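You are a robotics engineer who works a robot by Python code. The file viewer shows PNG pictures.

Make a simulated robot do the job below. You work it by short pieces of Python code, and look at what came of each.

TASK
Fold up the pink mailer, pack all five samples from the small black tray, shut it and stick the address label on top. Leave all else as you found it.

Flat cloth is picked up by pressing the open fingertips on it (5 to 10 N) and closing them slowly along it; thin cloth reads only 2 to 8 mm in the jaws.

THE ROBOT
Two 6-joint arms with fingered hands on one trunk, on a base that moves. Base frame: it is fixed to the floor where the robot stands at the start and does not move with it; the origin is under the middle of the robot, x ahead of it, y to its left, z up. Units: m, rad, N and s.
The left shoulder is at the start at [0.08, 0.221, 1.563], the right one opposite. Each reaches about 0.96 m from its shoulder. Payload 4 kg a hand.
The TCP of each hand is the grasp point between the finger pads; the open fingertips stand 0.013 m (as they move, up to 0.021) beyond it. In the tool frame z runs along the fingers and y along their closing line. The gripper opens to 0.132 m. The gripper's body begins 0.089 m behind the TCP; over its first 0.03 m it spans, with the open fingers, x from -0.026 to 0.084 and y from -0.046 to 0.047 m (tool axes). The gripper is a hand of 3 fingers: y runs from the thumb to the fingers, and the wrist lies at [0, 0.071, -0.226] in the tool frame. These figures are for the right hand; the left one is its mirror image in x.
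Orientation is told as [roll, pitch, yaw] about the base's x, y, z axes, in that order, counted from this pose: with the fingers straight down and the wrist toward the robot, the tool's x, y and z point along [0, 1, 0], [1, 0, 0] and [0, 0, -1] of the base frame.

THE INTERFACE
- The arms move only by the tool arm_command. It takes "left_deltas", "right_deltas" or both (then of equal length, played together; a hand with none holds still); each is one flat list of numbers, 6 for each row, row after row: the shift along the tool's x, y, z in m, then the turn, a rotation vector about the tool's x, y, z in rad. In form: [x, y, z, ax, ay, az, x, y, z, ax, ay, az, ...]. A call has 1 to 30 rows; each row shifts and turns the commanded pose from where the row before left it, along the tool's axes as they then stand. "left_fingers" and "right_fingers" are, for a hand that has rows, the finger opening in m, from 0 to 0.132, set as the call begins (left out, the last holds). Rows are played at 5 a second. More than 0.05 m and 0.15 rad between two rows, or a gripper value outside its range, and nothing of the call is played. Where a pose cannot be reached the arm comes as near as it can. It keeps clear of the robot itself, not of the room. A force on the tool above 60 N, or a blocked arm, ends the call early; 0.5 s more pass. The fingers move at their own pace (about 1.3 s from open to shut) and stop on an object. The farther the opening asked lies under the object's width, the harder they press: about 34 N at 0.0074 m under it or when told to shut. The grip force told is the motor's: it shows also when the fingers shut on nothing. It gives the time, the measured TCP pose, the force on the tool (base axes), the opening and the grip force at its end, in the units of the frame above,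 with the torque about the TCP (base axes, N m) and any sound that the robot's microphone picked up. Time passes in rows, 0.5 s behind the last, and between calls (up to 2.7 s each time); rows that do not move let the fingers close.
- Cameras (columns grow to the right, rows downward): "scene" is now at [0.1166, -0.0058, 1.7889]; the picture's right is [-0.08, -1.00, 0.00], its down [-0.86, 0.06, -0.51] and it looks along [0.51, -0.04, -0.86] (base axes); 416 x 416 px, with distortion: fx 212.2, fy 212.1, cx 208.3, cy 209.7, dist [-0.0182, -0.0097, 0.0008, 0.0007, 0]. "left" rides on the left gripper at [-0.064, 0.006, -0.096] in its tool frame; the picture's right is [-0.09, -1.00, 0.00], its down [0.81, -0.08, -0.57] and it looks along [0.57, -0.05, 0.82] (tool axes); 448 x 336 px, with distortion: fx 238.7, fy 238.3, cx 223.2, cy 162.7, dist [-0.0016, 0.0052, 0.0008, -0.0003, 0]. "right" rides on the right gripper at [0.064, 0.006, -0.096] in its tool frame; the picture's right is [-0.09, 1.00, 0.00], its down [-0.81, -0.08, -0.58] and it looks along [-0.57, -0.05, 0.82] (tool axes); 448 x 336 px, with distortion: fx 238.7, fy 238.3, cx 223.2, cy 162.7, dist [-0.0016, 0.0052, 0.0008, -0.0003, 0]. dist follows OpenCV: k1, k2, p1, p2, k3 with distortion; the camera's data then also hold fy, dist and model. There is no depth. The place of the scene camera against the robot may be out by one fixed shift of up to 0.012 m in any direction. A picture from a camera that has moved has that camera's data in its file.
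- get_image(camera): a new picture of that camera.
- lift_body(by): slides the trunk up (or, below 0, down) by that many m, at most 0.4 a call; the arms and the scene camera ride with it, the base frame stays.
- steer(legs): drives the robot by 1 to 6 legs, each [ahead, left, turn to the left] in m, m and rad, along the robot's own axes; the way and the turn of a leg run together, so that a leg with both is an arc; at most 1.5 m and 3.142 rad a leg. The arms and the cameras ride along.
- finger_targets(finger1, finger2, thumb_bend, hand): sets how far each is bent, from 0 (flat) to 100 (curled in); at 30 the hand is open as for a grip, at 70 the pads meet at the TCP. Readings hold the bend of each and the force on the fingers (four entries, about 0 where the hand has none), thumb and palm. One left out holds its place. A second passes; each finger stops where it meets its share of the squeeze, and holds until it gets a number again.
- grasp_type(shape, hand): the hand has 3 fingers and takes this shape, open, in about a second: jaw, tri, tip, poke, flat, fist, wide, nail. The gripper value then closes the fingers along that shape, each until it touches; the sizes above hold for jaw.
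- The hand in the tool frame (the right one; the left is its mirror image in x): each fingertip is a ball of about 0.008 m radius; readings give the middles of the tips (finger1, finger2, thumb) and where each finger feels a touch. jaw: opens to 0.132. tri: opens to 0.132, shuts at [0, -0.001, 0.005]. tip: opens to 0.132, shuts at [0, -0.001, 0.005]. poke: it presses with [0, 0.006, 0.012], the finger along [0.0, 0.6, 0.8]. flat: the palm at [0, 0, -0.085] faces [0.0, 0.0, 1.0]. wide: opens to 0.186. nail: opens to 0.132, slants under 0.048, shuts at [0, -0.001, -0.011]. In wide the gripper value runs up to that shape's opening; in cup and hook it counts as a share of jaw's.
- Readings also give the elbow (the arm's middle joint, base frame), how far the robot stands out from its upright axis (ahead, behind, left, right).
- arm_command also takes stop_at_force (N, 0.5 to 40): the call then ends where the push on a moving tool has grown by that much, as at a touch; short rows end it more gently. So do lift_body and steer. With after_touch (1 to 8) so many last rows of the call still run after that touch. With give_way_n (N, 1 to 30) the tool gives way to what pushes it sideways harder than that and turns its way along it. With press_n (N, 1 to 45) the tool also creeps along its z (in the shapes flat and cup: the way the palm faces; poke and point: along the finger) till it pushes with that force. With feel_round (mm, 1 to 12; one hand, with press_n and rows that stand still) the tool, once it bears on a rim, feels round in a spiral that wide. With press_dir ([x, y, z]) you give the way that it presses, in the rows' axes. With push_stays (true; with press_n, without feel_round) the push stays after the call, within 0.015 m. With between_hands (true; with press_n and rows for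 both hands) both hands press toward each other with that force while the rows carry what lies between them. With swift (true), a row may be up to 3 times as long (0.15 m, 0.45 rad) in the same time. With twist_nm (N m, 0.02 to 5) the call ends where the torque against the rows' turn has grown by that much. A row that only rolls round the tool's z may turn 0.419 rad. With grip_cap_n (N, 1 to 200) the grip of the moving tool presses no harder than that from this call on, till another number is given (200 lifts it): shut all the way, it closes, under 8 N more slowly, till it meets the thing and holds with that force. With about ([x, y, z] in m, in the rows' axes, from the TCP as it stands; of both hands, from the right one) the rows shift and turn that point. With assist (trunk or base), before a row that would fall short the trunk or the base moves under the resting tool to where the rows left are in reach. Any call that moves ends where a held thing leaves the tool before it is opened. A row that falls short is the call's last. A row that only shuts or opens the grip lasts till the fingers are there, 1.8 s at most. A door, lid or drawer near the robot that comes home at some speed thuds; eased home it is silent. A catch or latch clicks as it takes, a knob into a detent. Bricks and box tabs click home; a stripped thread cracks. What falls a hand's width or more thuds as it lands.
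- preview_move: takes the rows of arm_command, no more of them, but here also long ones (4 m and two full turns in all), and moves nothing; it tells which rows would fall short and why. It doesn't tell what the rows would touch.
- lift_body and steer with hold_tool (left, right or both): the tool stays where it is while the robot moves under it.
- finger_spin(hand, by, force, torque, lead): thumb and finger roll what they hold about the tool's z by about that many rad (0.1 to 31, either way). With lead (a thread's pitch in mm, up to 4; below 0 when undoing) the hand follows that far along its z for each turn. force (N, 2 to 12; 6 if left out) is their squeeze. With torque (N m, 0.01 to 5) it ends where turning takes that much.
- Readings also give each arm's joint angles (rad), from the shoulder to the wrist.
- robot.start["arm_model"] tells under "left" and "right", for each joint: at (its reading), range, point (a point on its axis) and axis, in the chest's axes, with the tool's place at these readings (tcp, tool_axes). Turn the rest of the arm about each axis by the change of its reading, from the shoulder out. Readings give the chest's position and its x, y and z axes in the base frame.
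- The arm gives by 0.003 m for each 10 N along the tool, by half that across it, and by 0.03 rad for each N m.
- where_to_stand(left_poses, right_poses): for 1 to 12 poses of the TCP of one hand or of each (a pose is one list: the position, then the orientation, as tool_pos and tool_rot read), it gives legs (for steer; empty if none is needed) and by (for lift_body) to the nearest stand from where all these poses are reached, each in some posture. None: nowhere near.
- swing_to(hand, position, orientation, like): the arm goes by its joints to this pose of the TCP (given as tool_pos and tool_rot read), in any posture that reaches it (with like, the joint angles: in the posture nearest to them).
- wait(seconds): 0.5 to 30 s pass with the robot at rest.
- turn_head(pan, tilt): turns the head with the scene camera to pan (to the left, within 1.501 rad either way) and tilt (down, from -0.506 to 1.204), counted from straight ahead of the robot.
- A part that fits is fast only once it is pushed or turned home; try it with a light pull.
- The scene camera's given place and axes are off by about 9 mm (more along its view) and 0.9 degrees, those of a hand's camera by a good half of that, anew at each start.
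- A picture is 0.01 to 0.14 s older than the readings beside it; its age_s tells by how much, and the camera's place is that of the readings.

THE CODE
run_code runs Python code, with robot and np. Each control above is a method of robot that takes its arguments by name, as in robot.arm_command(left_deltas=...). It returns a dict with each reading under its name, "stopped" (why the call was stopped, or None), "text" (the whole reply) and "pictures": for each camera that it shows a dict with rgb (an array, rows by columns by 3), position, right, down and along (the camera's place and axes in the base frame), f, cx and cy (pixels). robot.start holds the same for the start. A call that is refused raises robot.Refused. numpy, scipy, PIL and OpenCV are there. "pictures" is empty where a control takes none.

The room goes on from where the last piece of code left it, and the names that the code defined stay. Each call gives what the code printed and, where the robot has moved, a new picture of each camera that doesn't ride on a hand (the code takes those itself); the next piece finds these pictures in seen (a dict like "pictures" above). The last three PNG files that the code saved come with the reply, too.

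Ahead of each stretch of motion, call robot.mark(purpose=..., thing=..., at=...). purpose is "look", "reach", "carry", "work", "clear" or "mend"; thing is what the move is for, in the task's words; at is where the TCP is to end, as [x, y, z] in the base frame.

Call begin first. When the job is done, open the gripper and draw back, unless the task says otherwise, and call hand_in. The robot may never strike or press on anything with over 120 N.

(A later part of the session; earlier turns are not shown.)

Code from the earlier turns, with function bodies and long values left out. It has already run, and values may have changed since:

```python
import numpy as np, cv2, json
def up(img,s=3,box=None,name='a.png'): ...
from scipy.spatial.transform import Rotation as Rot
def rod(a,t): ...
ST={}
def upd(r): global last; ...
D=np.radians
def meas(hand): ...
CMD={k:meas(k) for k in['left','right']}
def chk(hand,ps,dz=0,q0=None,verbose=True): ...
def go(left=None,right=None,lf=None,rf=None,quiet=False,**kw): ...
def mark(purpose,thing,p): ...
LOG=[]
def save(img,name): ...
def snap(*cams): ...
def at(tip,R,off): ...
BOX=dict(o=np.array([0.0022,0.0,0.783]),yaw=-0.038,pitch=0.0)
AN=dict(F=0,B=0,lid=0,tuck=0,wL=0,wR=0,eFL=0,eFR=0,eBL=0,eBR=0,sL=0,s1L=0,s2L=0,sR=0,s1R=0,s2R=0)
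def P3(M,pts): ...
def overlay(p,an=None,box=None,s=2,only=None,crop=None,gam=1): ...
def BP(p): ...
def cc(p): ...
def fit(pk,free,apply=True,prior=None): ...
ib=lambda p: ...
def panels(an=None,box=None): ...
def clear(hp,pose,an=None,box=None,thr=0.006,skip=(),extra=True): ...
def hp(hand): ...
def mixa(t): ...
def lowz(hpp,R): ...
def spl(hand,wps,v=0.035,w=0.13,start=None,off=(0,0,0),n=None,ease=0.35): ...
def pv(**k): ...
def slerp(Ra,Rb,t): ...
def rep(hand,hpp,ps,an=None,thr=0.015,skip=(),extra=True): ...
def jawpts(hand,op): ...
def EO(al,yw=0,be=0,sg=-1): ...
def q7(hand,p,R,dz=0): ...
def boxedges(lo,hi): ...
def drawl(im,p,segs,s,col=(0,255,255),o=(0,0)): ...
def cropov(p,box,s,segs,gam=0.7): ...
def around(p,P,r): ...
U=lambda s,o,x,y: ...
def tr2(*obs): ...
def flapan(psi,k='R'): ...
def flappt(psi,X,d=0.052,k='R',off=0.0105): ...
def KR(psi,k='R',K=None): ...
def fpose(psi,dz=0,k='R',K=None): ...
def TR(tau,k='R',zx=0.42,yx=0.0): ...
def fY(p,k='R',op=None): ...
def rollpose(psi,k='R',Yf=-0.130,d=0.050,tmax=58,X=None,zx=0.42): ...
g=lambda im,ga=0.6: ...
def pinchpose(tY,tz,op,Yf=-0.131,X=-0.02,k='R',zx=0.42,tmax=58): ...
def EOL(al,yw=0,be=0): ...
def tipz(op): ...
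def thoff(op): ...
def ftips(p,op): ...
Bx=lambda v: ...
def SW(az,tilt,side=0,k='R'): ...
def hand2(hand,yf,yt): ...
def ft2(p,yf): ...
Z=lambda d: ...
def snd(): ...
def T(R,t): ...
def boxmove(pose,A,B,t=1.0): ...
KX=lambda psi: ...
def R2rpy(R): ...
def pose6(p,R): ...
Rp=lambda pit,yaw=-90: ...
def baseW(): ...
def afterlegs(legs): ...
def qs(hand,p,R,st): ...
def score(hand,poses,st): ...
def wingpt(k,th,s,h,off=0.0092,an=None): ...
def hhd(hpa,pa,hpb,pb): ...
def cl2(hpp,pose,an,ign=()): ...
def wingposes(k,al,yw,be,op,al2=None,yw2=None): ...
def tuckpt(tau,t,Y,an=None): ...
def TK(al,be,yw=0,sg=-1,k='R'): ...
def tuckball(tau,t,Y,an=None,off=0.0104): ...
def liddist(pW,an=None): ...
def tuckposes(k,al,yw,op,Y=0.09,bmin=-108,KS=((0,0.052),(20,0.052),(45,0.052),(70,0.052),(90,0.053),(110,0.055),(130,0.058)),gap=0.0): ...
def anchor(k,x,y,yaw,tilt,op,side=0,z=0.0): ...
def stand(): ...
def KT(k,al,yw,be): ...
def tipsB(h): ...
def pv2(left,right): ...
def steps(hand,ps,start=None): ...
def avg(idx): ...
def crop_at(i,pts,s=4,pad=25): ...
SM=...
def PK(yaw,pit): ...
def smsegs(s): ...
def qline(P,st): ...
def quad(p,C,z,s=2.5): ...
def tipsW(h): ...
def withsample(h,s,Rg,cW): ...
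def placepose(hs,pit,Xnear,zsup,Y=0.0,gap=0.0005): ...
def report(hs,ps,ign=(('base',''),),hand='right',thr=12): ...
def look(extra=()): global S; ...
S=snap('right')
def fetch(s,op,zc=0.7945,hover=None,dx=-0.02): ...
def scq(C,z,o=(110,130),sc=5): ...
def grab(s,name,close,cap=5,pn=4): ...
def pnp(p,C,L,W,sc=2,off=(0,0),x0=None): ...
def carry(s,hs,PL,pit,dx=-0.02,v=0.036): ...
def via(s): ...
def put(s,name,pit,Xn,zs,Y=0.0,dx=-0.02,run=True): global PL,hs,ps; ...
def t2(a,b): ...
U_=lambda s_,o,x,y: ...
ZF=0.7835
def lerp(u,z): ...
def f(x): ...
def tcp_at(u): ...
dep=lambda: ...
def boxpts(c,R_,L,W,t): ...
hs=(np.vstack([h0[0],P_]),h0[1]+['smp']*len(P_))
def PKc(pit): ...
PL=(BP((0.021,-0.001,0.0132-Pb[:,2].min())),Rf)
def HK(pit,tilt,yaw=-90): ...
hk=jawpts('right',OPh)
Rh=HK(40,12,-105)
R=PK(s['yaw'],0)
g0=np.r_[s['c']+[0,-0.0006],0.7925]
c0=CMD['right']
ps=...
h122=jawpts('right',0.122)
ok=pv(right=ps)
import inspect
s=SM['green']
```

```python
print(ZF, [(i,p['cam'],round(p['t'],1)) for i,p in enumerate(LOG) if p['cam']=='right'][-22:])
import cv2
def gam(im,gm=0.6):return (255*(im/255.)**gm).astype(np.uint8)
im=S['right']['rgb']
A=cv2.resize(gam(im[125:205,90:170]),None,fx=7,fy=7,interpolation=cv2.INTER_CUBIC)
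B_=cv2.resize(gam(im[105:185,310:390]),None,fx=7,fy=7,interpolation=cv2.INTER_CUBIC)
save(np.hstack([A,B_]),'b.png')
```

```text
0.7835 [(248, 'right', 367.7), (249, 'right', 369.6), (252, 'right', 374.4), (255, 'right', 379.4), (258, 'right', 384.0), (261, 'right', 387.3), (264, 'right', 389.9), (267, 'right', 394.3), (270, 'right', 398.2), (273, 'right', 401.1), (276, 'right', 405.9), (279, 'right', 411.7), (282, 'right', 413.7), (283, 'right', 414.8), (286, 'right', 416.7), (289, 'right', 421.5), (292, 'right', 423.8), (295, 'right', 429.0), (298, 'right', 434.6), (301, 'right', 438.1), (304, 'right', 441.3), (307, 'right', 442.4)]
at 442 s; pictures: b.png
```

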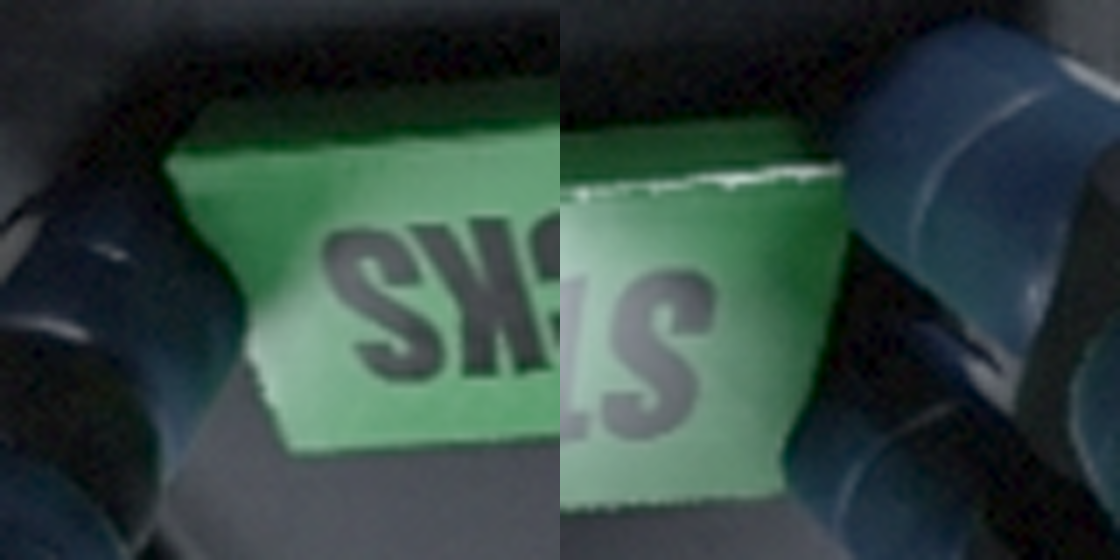

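```python
ids=[248,249,252,276,279,282,283,286,289,292,295,307]
ims=[]
for i in ids:
    im=gam(LOG[i]['rgb']).copy();cv2.putText(im,'%d %.1f'%(i,LOG[i]['t']),(5,20),0,0.6,(255,255,0),2);ims.append(im)
save(np.vstack([np.hstack(ims[i:i+3]) for i in range(0,12,3)]),'b.png')
```

```text
at 442 s; pictures: b.png
```

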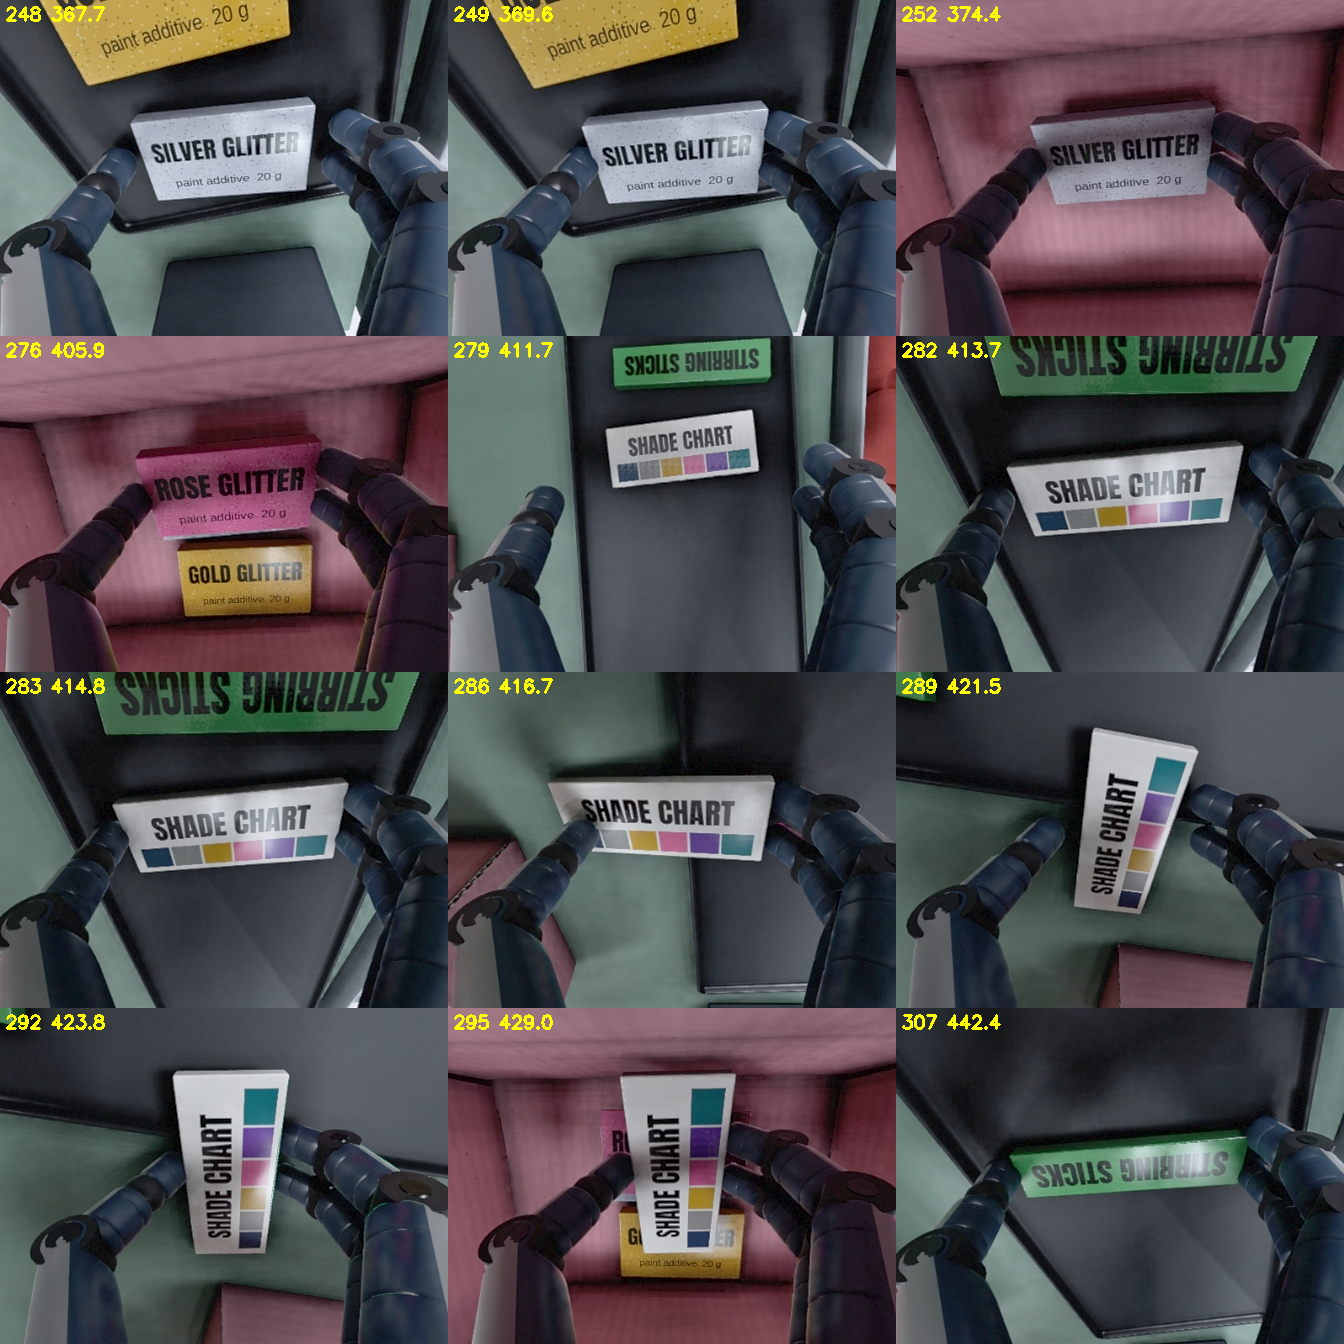

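```python
def prof(i,x,y0,y1):
    im=LOG[i]['rgb'].astype(float);return im[y0:y1,x-2:x+3].mean(1)
for i,x,y0,y1 in[(249,225,100,130),(283,230,108,135),(307,200,124,150),(307,260,120,146),(304,230,120,146)]:
    P=prof(i,x,y0,y1);print(i,x,[(y0+k,int(v[1])) for k,v in enumerate(P)])
ims=[cv2.resize(gam(LOG[i]['rgb'][y:y+50,170:290],0.5),None,fx=8,fy=8,interpolation=cv2.INTER_CUBIC) for i,y in[(249,90),(283,98),(307,112)]]
save(np.vstack(ims),'b.png')
```

```text
249 225 [(100, 3), (101, 2), (102, 2), (103, 3), (104, 2), (105, 2), (106, 2), (107, 0), (108, 14), (109, 55), (110, 54), (111, 54), (112, 57), (113, 62), (114, 69), (115, 75), (116, 82), (117, 107), (118, 145), (119, 145), (120, 141), (121, 144), (122, 143), (123, 139), (124, 139), (125, 139), (126, 139), (127, 138), (128, 135), (129, 129)]
283 230 [(108, 2), (109, 1), (110, 1), (111, 1), (112, 1), (113, 0), (114, 0), (115, 1), (116, 5), (117, 6), (118, 7), (119, 9), (120, 12), (121, 37), (122, 89), (123, 130), (124, 150), (125, 148), (126, 150), (127, 154), (128, 157), (129, 159), (130, 160), (131, 162), (132, 161), (133, 160), (134, 159)]
307 200 [(124, 4), (125, 2), (126, 2), (127, 0), (128, 0), (129, 1), (130, 1), (131, 2), (132, 4), (133, 11), (134, 13), (135, 17), (136, 17), (137, 19), (138, 23), (139, 26), (140, 48), (141, 83), (142, 101), (143, 108), (144, 108), (145, 109), (146, 112), (147, 112), (148, 111), (149, 111)]
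307 260 [(120, 3), (121, 2), (122, 1), (123, 0), (124, 1), (125, 1), (126, 1), (127, 5), (128, 18), (129, 23), (130, 25), (131, 26), (132, 27), (133, 28), (134, 28), (135, 41), (136, 80), (137, 129), (138, 155), (139, 160), (140, 150), (141, 162), (142, 162), (143, 159), (144, 156), (145, 156)]
304 230 [(120, 6), (121, 4), (122, 2), (123, 1), (124, 0), (125, 1), (126, 1), (127, 1), (128, 2), (129, 8), (130, 14), (131, 14), (132, 16), (133, 19), (134, 22), (135, 25), (136, 34), (137, 67), (138, 104), (139, 135), (140, 140), (141, 142), (142, 146), (143, 146), (144, 144), (145, 143)]
at 442 s; pictures: b.png
```

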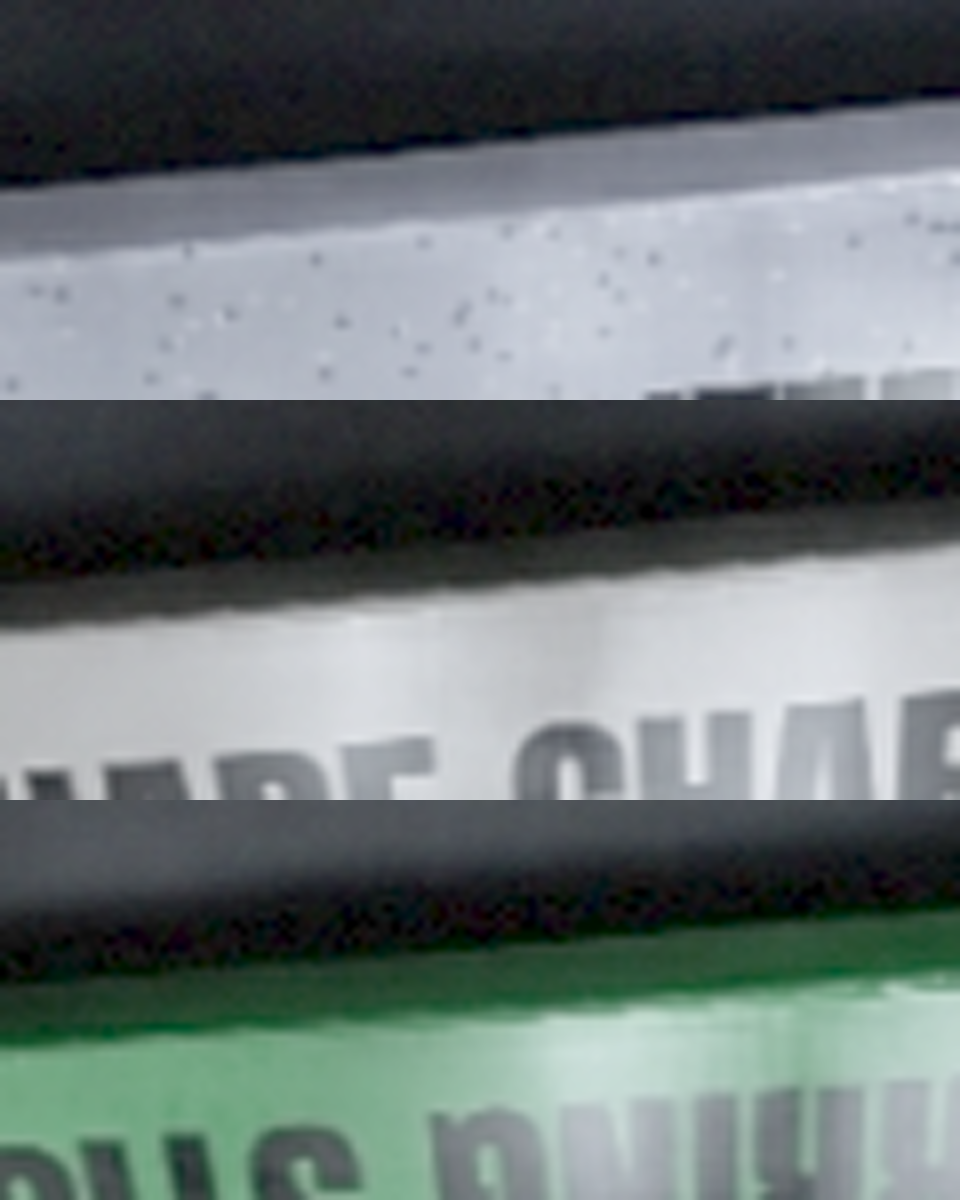

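```python
s=SM['green'];s['L']=0.112
put(s,'stirring sticks sample',21,0.006,0.033,run=False)
for p_ in ps:print(ib(p_[0]).round(3),end=' ')
```

```text
[0.0149 0.0009 0.0508]
  0 [ 0.082 -0.304  0.015] (99, '') ['table/smp 4', 'tray/f1d -8']
  1 [ 0.082 -0.304  0.023] (99, '') ['tray/f1d -2']
n 20 (np.float64(0.039), 0.069)
right n 20 min margin 0.30 at 6 max step 0.16 q end [-0.42  0.16  0.    1.6   0.52 -1.17  1.83]
{'right': 'ok'}
[ 0.082 -0.304  0.015] [ 0.082 -0.304  0.023] [ 0.082 -0.304  0.034] [ 0.08  -0.301  0.047] [ 0.075 -0.296  0.06 ] [ 0.059 -0.288  0.071] [ 0.032 -0.277  0.082] [-0.001 -0.262  0.091] [-0.026 -0.244  0.099] [-0.04  -0.217  0.108] [-0.052 -0.182  0.116] [-0.058 -0.145  0.12 ] [-0.058 -0.108  0.12 ] [-0.057 -0.069  0.118] [-0.054 -0.037  0.116] [-0.047 -0.018  0.111] [-0.024 -0.004  0.095] [-0.003  0.001  0.078] [0.014 0.001 0.062] [0.015 0.001 0.051]
at 442 s; pictures: scene
```

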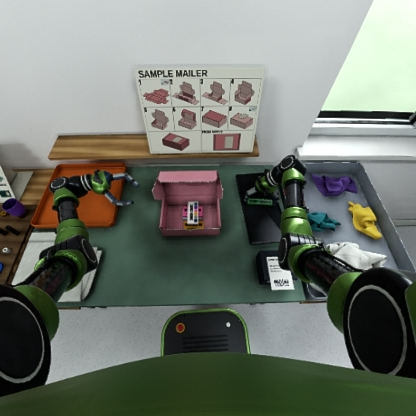

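```python
ps=carry(s,hs,PL,21,-0.02,v=0.046);report(hs,ps,thr=12);ok=pv(right=ps);print(ok,len(ps))
mc=min(cl2(hs,p_,{},ign=[('base','')])[0] for p_ in ps);print(mc)
if ok['right']=='ok' and mc>7:
    mark('carry','stirring sticks sample',PL[0]);r=go(right=ps);look();print(ib(meas('right')[0]))
```

```text
0 [ 0.082 -0.304  0.015] (99, '') ['table/smp 4', 'tray/f1d -8']
  1 [ 0.082 -0.304  0.023] (99, '') ['tray/f1d -2']
n 18 (np.float64(0.044), 0.075)
right n 18 min margin 0.30 at 6 max step 0.20 q end [-0.42  0.16  0.    1.6   0.52 -1.17  1.83]
{'right': 'ok'} 18
17.1
left W [0.182  0.1457 0.946 ] err [ 1.1  0.5 -1.5] 0.002 F [-0.5  0.4 -0.7] open 0.0489 grip 0.0 ff [0.0, 0.0, 0.1, 0.0, 0.0, 0.0]
right W [ 0.1699 -0.0736  0.8339] err [-0.3 -1.   0.6] 0.010 F [0.8 0.4 0. ] open 0.1074 grip 5.3 ff [3.9, 3.9, 0.0, 0.0, 7.8, 0.0]
  > right joints allow a turn about the tool's z of: [0.873, -1.571]
t 446.5
[ 0.0146 -0.0002  0.0514]
at 446 s; pictures: scene, c.png, a.png
```

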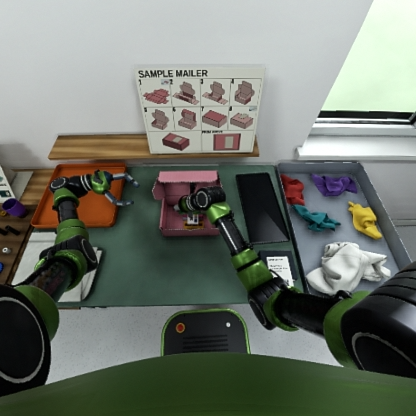

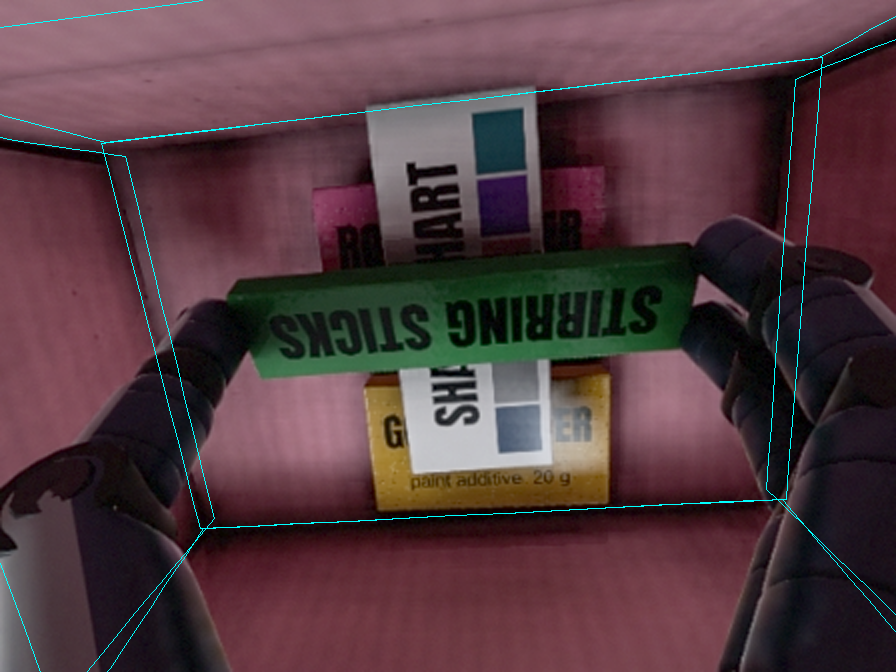

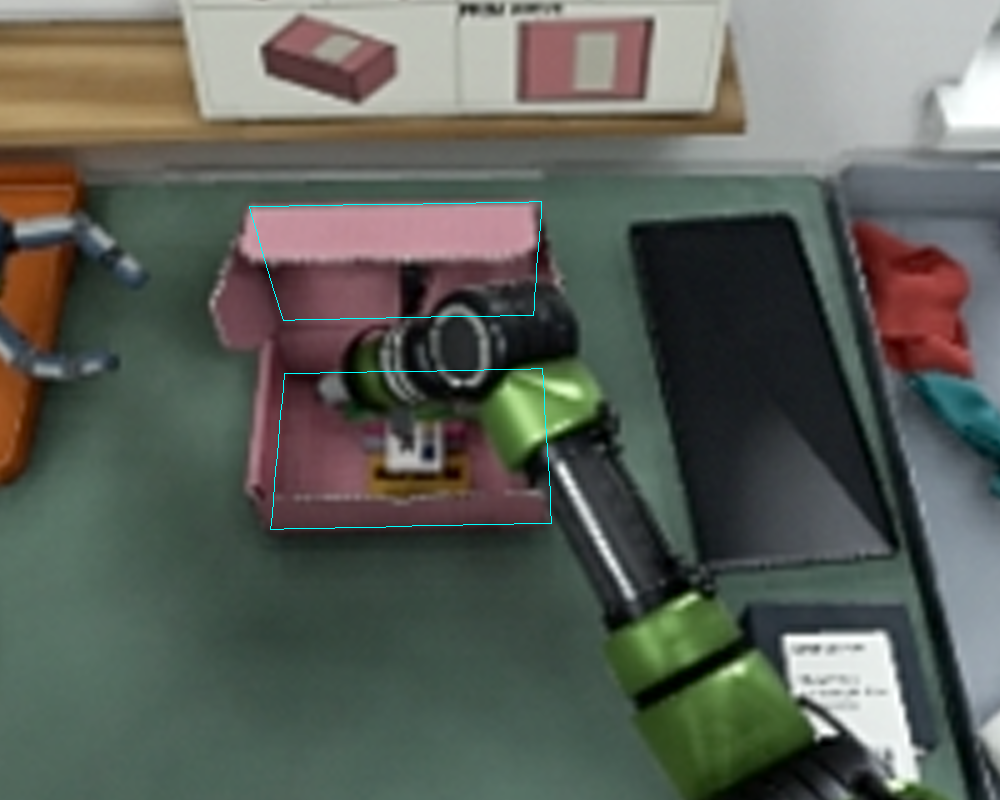

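```python
sc=[(i,round(p['t'],1)) for i,p in enumerate(LOG) if p['cam']=='scene' and 300<p['t']<362];print(sc)
ims=[]
for i,t in sc[-20:]:
    im=cv2.resize(gam(LOG[i]['rgb'][125:255,120:280],0.8),None,fx=2,fy=2,interpolation=cv2.INTER_CUBIC);cv2.putText(im,'%d %.1f'%(i,t),(5,20),0,0.6,(255,255,0),2);ims.append(im)
while len(ims)%4:ims.append(ims[-1]*0)
save(np.vstack([np.hstack(ims[i:i+4]) for i in range(0,len(ims),4)]),'b.png')
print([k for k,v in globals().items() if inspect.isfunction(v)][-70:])
```

```text
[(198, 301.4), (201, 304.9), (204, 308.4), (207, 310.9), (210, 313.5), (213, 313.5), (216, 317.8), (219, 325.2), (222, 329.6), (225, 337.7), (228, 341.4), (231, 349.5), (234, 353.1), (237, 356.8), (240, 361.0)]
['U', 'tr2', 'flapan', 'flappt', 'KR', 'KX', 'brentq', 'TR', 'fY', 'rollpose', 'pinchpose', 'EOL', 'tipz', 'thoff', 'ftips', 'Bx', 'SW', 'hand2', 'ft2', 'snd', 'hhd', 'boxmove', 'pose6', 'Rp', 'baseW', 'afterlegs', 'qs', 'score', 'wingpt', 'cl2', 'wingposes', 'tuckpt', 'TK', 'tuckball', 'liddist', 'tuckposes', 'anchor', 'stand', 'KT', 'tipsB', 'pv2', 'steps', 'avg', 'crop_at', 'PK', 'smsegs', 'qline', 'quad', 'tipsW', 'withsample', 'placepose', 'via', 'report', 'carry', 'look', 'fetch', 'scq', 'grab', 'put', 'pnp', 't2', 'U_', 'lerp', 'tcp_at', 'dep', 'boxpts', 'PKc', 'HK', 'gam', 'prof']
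at 446 s; pictures: b.png
```

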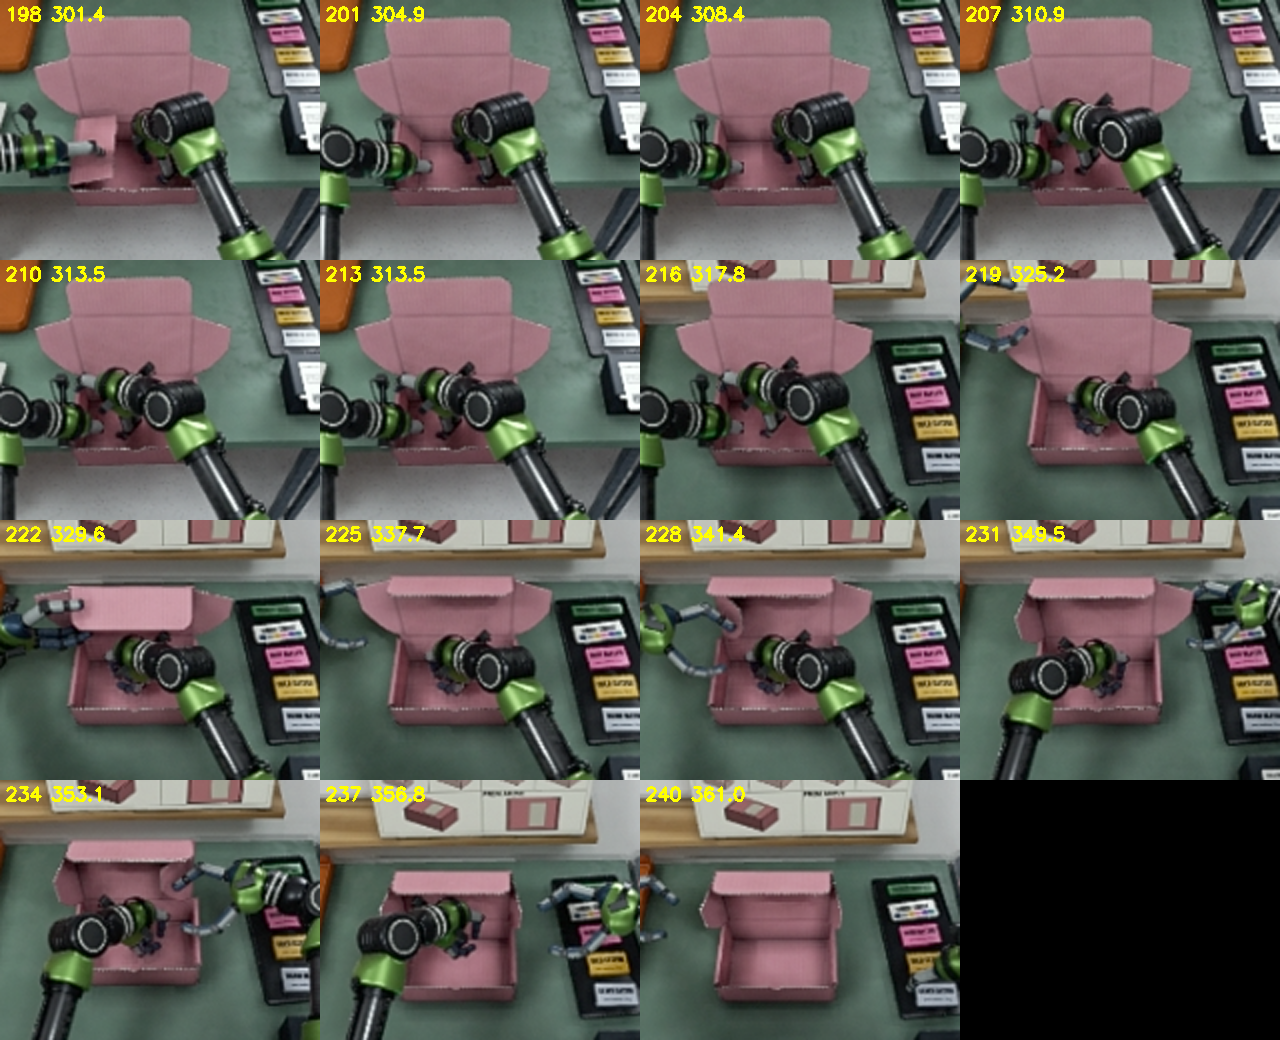

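```python
HN={'L':'left','R':'right'}
def lan(phi,B=None,**k):
    B=AN['B'] if B is None else B;return {'B':B,'lid':180-phi-B,**k}
def corner(k,phi,thw=97,s=0.047,hF=0.103,dh=0.027,op=0.055,B=None,gap=0.0,out=0.0,tilt=0):
    an=lan(phi,B);M=panels(an)['lid'][0];sg=1 if k=='L' else -1
    f=liddist(wingpt(k,thw,s,hF,an=an),an);L_=op+0.016;dn=f[2]+0.0104
    t=np.array([hF+dh,f[1]-sg*np.sqrt(L_**2-dn**2-dh**2),-0.0104])
    y=(f-t)/L_;z=np.array([0,-sg,0.]);z-=y*(z@y);z/=np.linalg.norm(z)
    R=M[:3,:3]@np.stack([np.cross(y,z),y,z],1)@rod([0,1,0],-sg*D(tilt))
    mid=P3(M,[(f+t)/2+[0,sg*out,-gap]])[0]
    return at(mid,R,(0,0,tipz(op)))
st=stand();print(st)
for k in 'LR':
    h=jawpts(HN[k],0.055)
    for phi in(88,75,60,50,42,35):
        P=corner(k,phi);q,m,sl=qs(HN[k],*P,st)
        print(k,phi,ib(P[0]).round(3),'z',P[1][:,2].round(2),None if q is None else q.round(2),round(m,2),round(sl,3),clear(h,P,an=lan(phi,wL=97,wR=97),thr=0.012))
print(ST['left_joint angles'],ST['right_joint angles'])
```

```text
(np.float64(-0.3925792559588503), np.float64(-0.11190713914132337), np.float64(1.3178029288008914), 1.3794)
L 88 [0.061 0.101 0.194] z [-0.39 -0.9  -0.19] [ 0.23  0.71  0.    0.57  1.67 -1.64  2.41] 0.37 0.011 ['lid/thd -0', 'wL/f1d -1']
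L 75 [0.036 0.101 0.186] z [-0.34 -0.9  -0.27] [ 0.25  0.56  0.    0.83  1.72 -1.68  2.3 ] 0.33 0.033 ['lid/thd 0', 'wL/f1d -1']
L 60 [0.009 0.101 0.17 ] z [-0.26 -0.9  -0.35] [ 0.26  0.45  0.    0.99  1.77 -1.74  2.1 ] 0.26 0.053 ['lid/thd -0', 'wL/f1d -1']
L 50 [-0.006  0.101  0.156] z [-0.2  -0.9  -0.38] [ 0.28  0.39  0.    1.05  1.78 -1.8   1.94] 0.21 0.061 ['lid/thd 0', 'wL/f1d -1']
L 42 [-0.016  0.101  0.143] z [-0.14 -0.9  -0.41] [ 0.28  0.36  0.    1.07  1.79 -1.84  1.8 ] 0.16 0.064 ['lid/thd -0', 'wL/f1d -1']
L 35 [-0.024  0.101  0.131] z [-0.09 -0.9  -0.42] [ 0.29  0.33  0.    1.07  1.79 -1.89  1.66] 0.12 0.065 ['eFL/f2d 12', 'lid/thd 0', 'wL/f1d -1', 'sL/f1d 7', 's1L/f1d 6', 's2L/f1d 8']
R 88 [ 0.061 -0.101  0.194] z [-0.36  0.91 -0.19] [ 0.16  0.54  0.    0.89  1.7  -1.48  2.53] 0.48 0.039 ['lid/thd -0', 'wR/f1d -1']
R 75 [ 0.036 -0.101  0.186] z [-0.31  0.91 -0.27] [ 0.17  0.43  0.    1.06  1.74 -1.52  2.37] 0.49 0.062 ['lid/thd -0', 'wR/f1d -1']
R 60 [ 0.009 -0.101  0.17 ] z [-0.23  0.91 -0.35] [ 0.18  0.33  0.    1.18  1.78 -1.57  2.14] 0.44 0.082 ['lid/thd 0', 'wR/f1d -1']
R 50 [-0.006 -0.101  0.156] z [-0.17  0.91 -0.38] [ 0.19  0.27  0.    1.23  1.8  -1.62  1.96] 0.39 0.09 ['lid/thd 0', 'wR/f1d -1']
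R 42 [-0.016 -0.101  0.143] z [-0.11  0.91 -0.41] [ 0.19  0.23  0.    1.24  1.81 -1.66  1.81] 0.34 0.093 ['lid/thd -0', 'wR/f1d -1']
R 35 [-0.024 -0.101  0.131] z [-0.06  0.91 -0.42] [ 0.19  0.21  0.    1.24  1.82 -1.7   1.67] 0.3 0.093 ['eFR/f2d 12', 'lid/thd 0', 'wR/f1d -1', 'sR/f1d 7', 's1R/f1d 6', 's2R/f1d 8']
[0.471, 0.557, 0.0, 0.85, 1.585, -1.709, 2.428] [-0.421, 0.148, 0.0, 1.623, 0.513, -1.171, 1.848]
at 446 s; pictures: none, as the robot has not moved
```

```python
by=np.degrees(BOX['yaw'])
APR=corner('R',88,out=0.05,gap=0.006);APL=corner('L',88,out=0.05,gap=0.006)
R28=PK(by,28)
wps=[(CMD['right'][0]+[0,0,0.004],CMD['right'][1]),(BP((-0.012,0,0.085)),PK(by,25)),(BP((-0.05,-0.02,0.115)),R28),
     (BP((-0.062,-0.10,0.145)),slerp(R28,APR[1],0.2)),(BP((-0.04,-0.175,0.175)),slerp(R28,APR[1],0.55)),(BP((0.02,-0.185,0.19)),slerp(R28,APR[1],0.85)),APR]
psR=spl('right',wps,v=0.036,w=0.135,ease=0.3)
hR=jawpts('right',0.125);report(hR,psR,thr=22);print(pv(right=psR))
nL=8;psL=[CMD['left']]*(len(psR)-nL)+spl('left',[APL],n=nL,ease=0.8)
hL=jawpts('left',0.055);report(hL,psL,hand='left',thr=22);print(pv2(psL,psR))
print(np.degrees(Rot.from_matrix(R28.T@APR[1]).magnitude()))
```

```text
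1 [-0.009  0.     0.082] (18.4, 'tuck/cam') []
  2 [-0.031 -0.006  0.1  ] (16.9, 'tuck/cam') []
  11 [-0.041 -0.174  0.174] (21.4, 'wR/thd') []
  12 [-0.034 -0.178  0.178] (12.6, 'wR/thd') []
  13 [-0.022 -0.181  0.182] (9.4, 'wR/thd') []
  14 [-0.009 -0.183  0.185] (11.1, 'wR/thd') []
  15 [ 0.006 -0.185  0.188] (16.0, 'wR/thd') []
n 20 (np.float64(0.031), 0.13)
right n 20 min margin 0.25 at 11 max step 0.14 q end [ 0.25  0.6   0.    0.79  1.69 -1.57  2.5 ]
{'right': 'ok'}
  18 [0.065 0.155 0.192] (21.3, 'wL/thd') []
  19 [0.067 0.151 0.194] (19.0, 'wL/thd') []
n 20 (np.float64(0.015), 0.034)
left n 20 min margin -9.00 at 18 max step 0.15 q end [ 0.33  0.82  0.    0.37  1.62 -1.71  2.3 ]
left hand would fall short: row 20 (row 20: the arm is stretched; short by 0.004 m and 0.0 rad; the last pose is in reach with the trunk moved by -0.15 m; with assist the robot looks for a place from which the rows are in reach)
left fingertips at the last pose, as now bent (base frame): [[0.849, 0.174, 0.951], [0.838, 0.177, 0.972], [0.888, 0.134, 0.989]]
right fingertips at the last pose, as now bent (base frame): [[0.724, -0.136, 0.939], [0.714, -0.133, 0.96], [0.833, -0.115, 1.002]]
107.5666030140425
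at 446 s; pictures: scene
```

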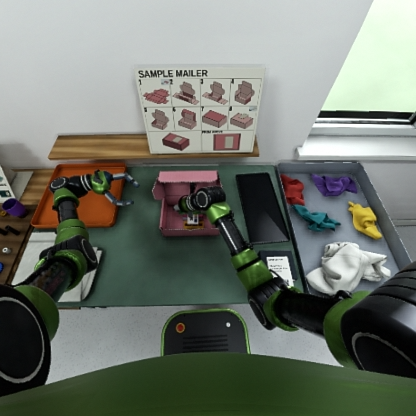

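```python
for tl in(-12,0,12):
    for k in 'LR':
        P=corner(k,88,out=0.045,gap=0.006,tilt=tl);q,m,sl=qs(HN[k],*P,st);print(k,tl,P[1][:,2].round(2),None if q is None else q.round(2),round(m,2),round(sl,3))
```

```text
L -12 [-0.48 -0.88 -0.  ] None -9 -0.044
R -12 [-0.45  0.89 -0.  ] None -9 -0.012
L 0 [-0.39 -0.9  -0.19] None -9 -0.005
R 0 [-0.36  0.91 -0.19] [ 0.24  0.59  0.    0.79  1.69 -1.56  2.5 ] 0.45 0.029
L 12 [-0.29 -0.88 -0.37] [ 0.31  0.62  0.    0.86  1.55 -1.6   2.47] 0.41 0.037
R 12 [-0.26  0.89 -0.37] [ 0.24  0.47  0.    1.12  1.55 -1.46  2.58] 0.43 0.072
at 446 s; pictures: none, as the robot has not moved
```

```python
APR=corner('R',88,out=0.048,gap=0.006,tilt=10);APL=corner('L',88,out=0.048,gap=0.006,tilt=10)
wps=[(CMD['right'][0]+[0,0,0.003],CMD['right'][1]),(BP((-0.014,0,0.083)),PK(by,26)),(BP((-0.052,-0.02,0.115)),R28),
     (BP((-0.066,-0.105,0.145)),slerp(R28,APR[1],0.2)),(BP((-0.045,-0.185,0.175)),slerp(R28,APR[1],0.55)),(BP((0.02,-0.19,0.19)),slerp(R28,APR[1],0.85)),APR]
psR=spl('right',wps,v=0.036,w=0.135,ease=0.3)
psR=[(CMD['right'][0]+[0,0,0.0005],CMD['right'][1])]+psR
m1=report(hR,psR,thr=18)
psL=[CMD['left']]*(len(psR)-nL)+spl('left',[APL],n=nL,ease=0.8)
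m2=report(hL,psL,hand='left',thr=18);ok=pv2(psL,psR);print(ok)
mc=min(min(cl2(hR,p_,{})[0] for p_ in psR),min(cl2(hL,p_,{})[0] for p_ in psL));print(mc)
if ok=='ok' and mc>12:
    mark('reach','mailer lid wings',APR[0]);r=go(left=psL,right=psR,lf=0.055,rf=0.125)
    SM.clear();S=snap()
    save(overlay(S['scene'],s=5,crop=(110,130,310,290),gam=0.8,only=['base','lid','wL','wR','tuck','F']),'a.png')
    save(overlay(S['left'],s=2,gam=0.7,only=['lid','wL','wR','tuck','sL','B','F']),'b.png');save(overlay(S['right'],s=2,gam=0.7,only=['lid','wL','wR','tuck','sR','B','F']),'c.png')
```

```text
12 [-0.043 -0.186  0.176] (17.1, 'wR/thd') []
  13 [-0.032 -0.188  0.18 ] (10.0, 'wR/thd') []
  14 [-0.016 -0.189  0.184] (12.3, 'wR/thd') []
  15 [ 0.001 -0.19   0.187] (17.9, 'wR/thd') []
n 20 (np.float64(0.036), 0.13)
right n 20 min margin 0.28 at 11 max step 0.14 q end [ 0.25  0.49  0.    1.07  1.57 -1.48  2.57]
  19 [0.067 0.149 0.195] (17.4, 'wL/thd') []
n 20 (np.float64(0.015), 0.015)
left n 20 min margin 0.31 at 0 max step 0.03 q end [ 0.31  0.65  0.    0.79  1.56 -1.62  2.45]
ok
10.0
at 446 s; pictures: scene
```

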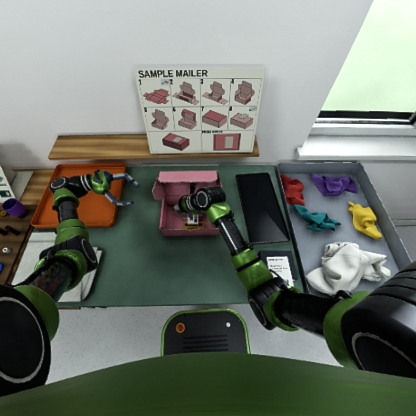

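```python
wps=[(CMD['right'][0]+[0,0,0.003],CMD['right'][1]),(BP((-0.014,0,0.083)),PK(by,26)),(BP((-0.052,-0.02,0.115)),R28),
     (BP((-0.066,-0.112,0.145)),slerp(R28,APR[1],0.2)),(BP((-0.045,-0.196,0.175)),slerp(R28,APR[1],0.55)),(BP((0.02,-0.196,0.19)),slerp(R28,APR[1],0.85)),APR]
psR=spl('right',wps,v=0.036,w=0.135,ease=0.3)
psR=[(CMD['right'][0]+[0,0,0.0005],CMD['right'][1])]+psR
m1=report(hR,psR,thr=18)
psL=[CMD['left']]*(len(psR)-nL)+spl('left',[APL],n=nL,ease=0.8)
ok=pv2(psL,psR);print(ok)
mc=min(min(cl2(hR,p_,{})[0] for p_ in psR),min(cl2(hL,p_,{})[0] for p_ in psL));print(mc)
def look3(an=None):
    global S
    S=snap()
    save(overlay(S['scene'],an,s=5,crop=(110,130,310,290),gam=0.8,only=['base','lid','wL','wR','tuck','F']),'a.png')
    save(overlay(S['left'],an,s=2,gam=0.7,only=['lid','wL','wR','tuck','sL','B','F']),'b.png');save(overlay(S['right'],an,s=2,gam=0.7,only=['lid','wL','wR','tuck','sR','B','F']),'c.png')
if ok=='ok' and mc>12:
    mark('reach','mailer lid wings',APR[0]);r=go(left=psL,right=psR,lf=0.055,rf=0.125)
    SM.clear();look3()
```

```text
13 [-0.032 -0.196  0.18 ] (14.1, 'wR/thd') []
  14 [-0.017 -0.196  0.184] (17.4, 'wR/thd') []
n 20 (np.float64(0.037), 0.131)
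right n 20 min margin 0.26 at 11 max step 0.14 q end [ 0.25  0.49  0.    1.07  1.57 -1.48  2.57]
ok
14.1
left W [0.2256 0.0729 0.9774] err [ 0.9 -1.6  0.2] 0.007 F [ 0.7 -0.2  0.3] open 0.0537 grip 0.0 ff [0.0, 0.0, 0.0, 0.0, 0.0, 0.0]
right W [ 0.219  -0.2251  0.9772] err [-0.8 -2.   0. ] 0.001 F [-0.6 -0.5 -0.3] open 0.1261 grip 0.1 ff [0.0, 0.2, 0.0, 0.0, 0.0, 0.1]
  > left joints allow a turn about the tool's z of: [0.524, -0.349]
  > right joints allow a turn about the tool's z of: [0.349, -0.873]
t 451.9
at 452 s; pictures: scene, a.png, b.png, c.png
```

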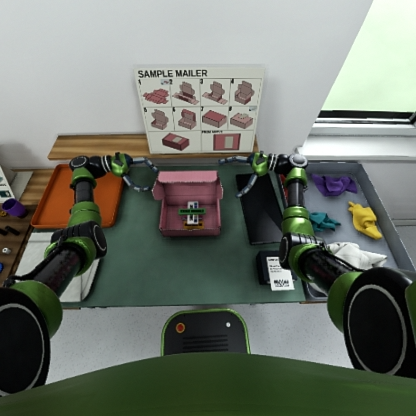

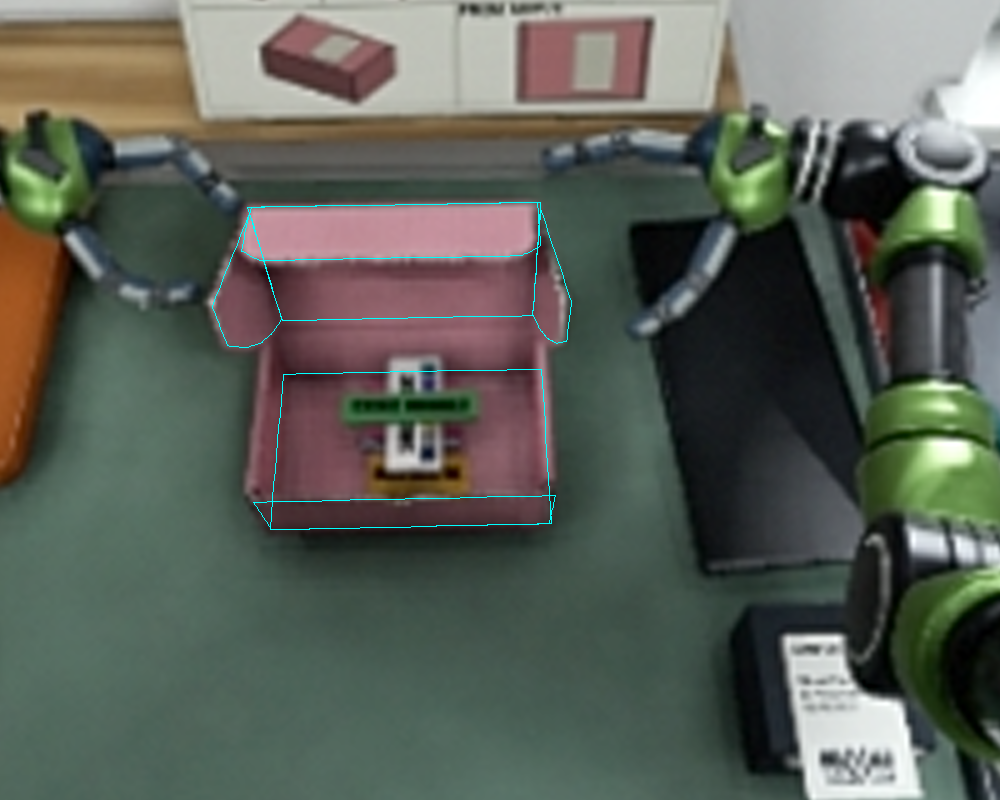

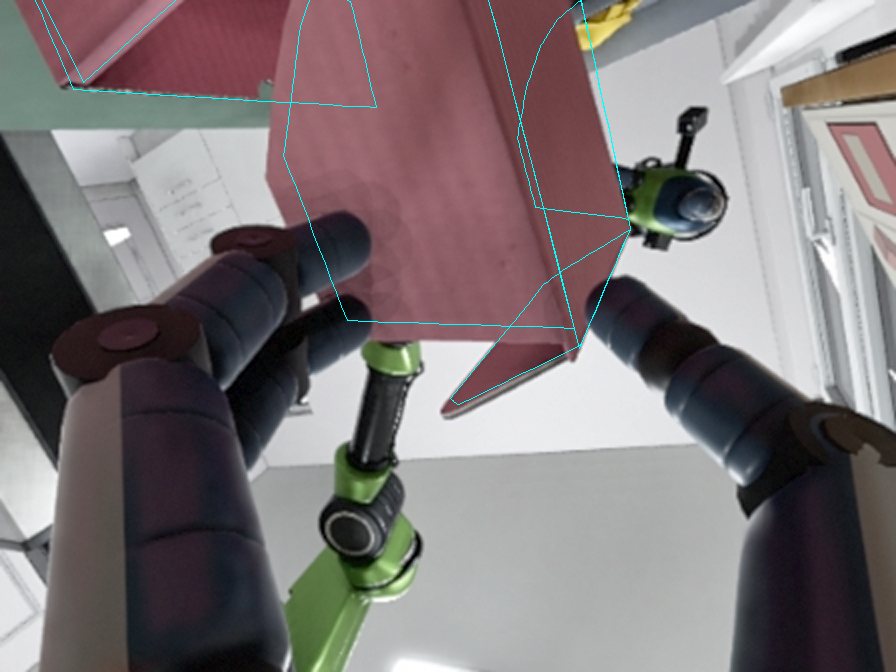

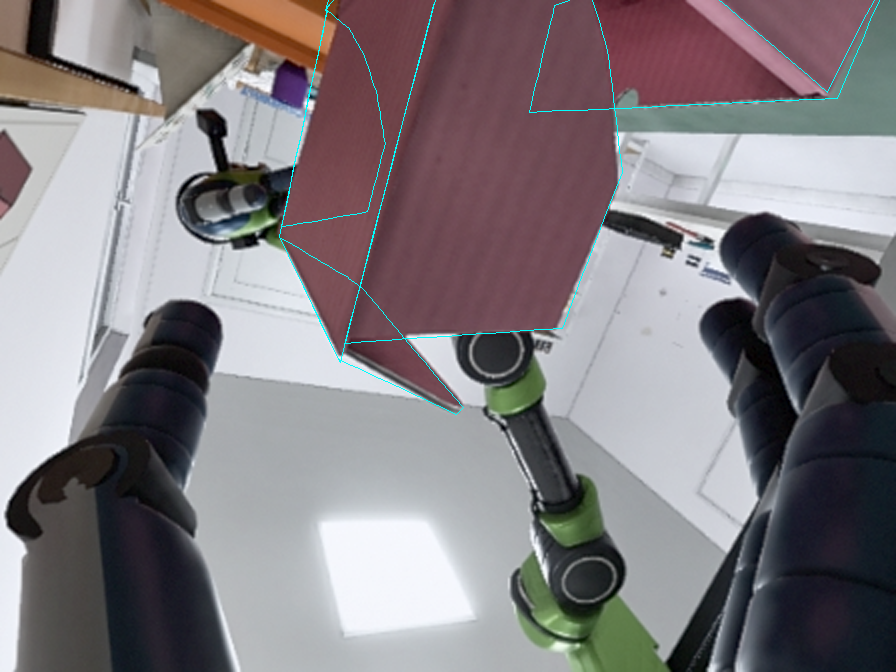

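```python
L_,R_,C_=S['left'],S['right'],S['scene']
pk=[(L_,2,'wL',(0.070,-0.065),(267,177)),(L_,2,'lid',(0.15,0.1065),(574,360)),(L_,2,'tuck',(0.068,0.089),(447,416)),(L_,2,'F',(0.077,-0.116),(64,86)),(L_,2,'lid',(0.15,-0.1065),(630,230)),
    (L_,2,'wL',(0.0,-0.143),(566,343)),
    (R_,2,'wR',(0.070,0.065),(619,186)),(R_,2,'wR',(0.070,0.119),(560,329)),(R_,2,'lid',(0.15,-0.1065),(343,357)),(R_,2,'tuck',(0.068,-0.089),(460,409)),(R_,2,'F',(0.077,0.116),(833,96)),(R_,2,'lid',(0.15,0.1065),(279,240))]
fit(pk,['ox','oy','oz','yaw','F','lid','tuck','wL','wR'],apply=False)
fit(pk,['ox','oy','yaw','F','lid','tuck','wL','wR'],apply=False)
fit(pk[:6],['ox','oy','oz','lid','tuck','wL'],apply=False)
fit(pk[6:],['ox','oy','oz','lid','tuck','wR'],apply=False)
print(BOX,AN['lid'])
```

```text
{'ox': 146.7, 'oy': -68.4, 'oz': 783.0, 'yaw': -1.0, 'F': 90.2, 'lid': 3.5, 'tuck': 70.4, 'wL': 69.8, 'wR': 73.6} res [ 0.1 -1.5 -1.4 -2.   0.1 -1.9  0.2  1.4 -1.7  0.6 -0.5 -3.4 -0.   0.3
 -1.5  2.1 -0.3  0.8 -1.4  0.5 -6.3  1.6  1.  -1.9]
{'ox': 146.0, 'oy': -68.8, 'yaw': -1.0, 'F': 90.2, 'lid': 3.2, 'tuck': 70.5, 'wL': 70.0, 'wR': 74.3} res [ 0.1 -1.5 -1.5 -2.9  0.3 -2.4  0.   1.2 -1.7  0.2 -0.7 -4.4  0.1  0.3
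 -1.6  1.8 -0.2  0.3 -1.4  0.5 -4.9  1.3  1.1 -2.1]
{'ox': 150.1, 'oy': -69.9, 'oz': 785.4, 'lid': 4.9, 'tuck': 69.5, 'wL': 64.9} res [ 0.2 -1.9 -0.4  0.6  1.  -0.7 -1.2  7.6 -1.3  2.1  0.8 -0.8]
{'ox': 149.2, 'oy': -69.2, 'oz': 782.6, 'lid': 4.4, 'tuck': 70.3, 'wR': 73.4} res [ 0.2 -2.5 -0.7  0.5 -0.1  0.6 -0.4 -0.3  0.5  4.2  1.1 -2. ]
{'o': array([ 0.1553, -0.0732,  0.7825]), 'yaw': np.float64(-0.01637676716561045), 'pitch': 0.0} 6
at 452 s; pictures: none, as the robot has not moved
```

```python
pin=cc([p for p in LOG if p['cam']=='right' and abs(p['t']-446.5)<0.3][0])
fit(pk,['oy','yaw','F','lid','tuck','wL','wR','B'],apply=False)
BOX['o'][0]=0.1535
fit(pk,['oy','F','lid','tuck','wL','wR'],apply=True)
save(overlay(pin,s=2,gam=0.55,only=['base','F','B','s2L','s2R']),'c.png')
save(overlay(S['scene'],s=5,crop=(110,130,310,290),gam=0.8,only=['base','lid','wL','wR','tuck','F','s1L','s1R']),'a.png')
save(np.hstack([overlay(S['left'],s=3,gam=0.6,only=['lid','wL','sL','s1L','B','F'],crop=(0,0,200,130)),overlay(S['right'],s=3,gam=0.6,only=['lid','wR','sR','s1R','B','F'],crop=(248,0,448,130))]),'b.png')
```

```text
{'oy': -69.6, 'yaw': -0.9, 'F': 81.9, 'lid': -3.4, 'tuck': 70.6, 'wL': 69.2, 'wR': 74.6, 'B': 92.7} res [ 0.1 -1.7 -1.5 -3.1  0.3 -2.8 -0.6  1.3 -1.4  0.1 -0.7 -4.4  0.1  0.1
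 -1.5  1.8 -0.4  0.7 -1.2  0.7 -2.5  1.1  1.2 -2. ]
{'oy': -69.1, 'F': 83.8, 'lid': 5.9, 'tuck': 68.0, 'wL': 66.8, 'wR': 70.9} res [ 0.4 -9.6 -0.8 -3.2  0.6 -2.8 -0.6  1.2 -1.3  0.   0.6 -4.7  0.4 -6.7
  0.1 -1.  -0.8  0.2 -1.6  0.3 -3.9  1.2  0.8 -2.3]
at 452 s; pictures: c.png, a.png, b.png
```

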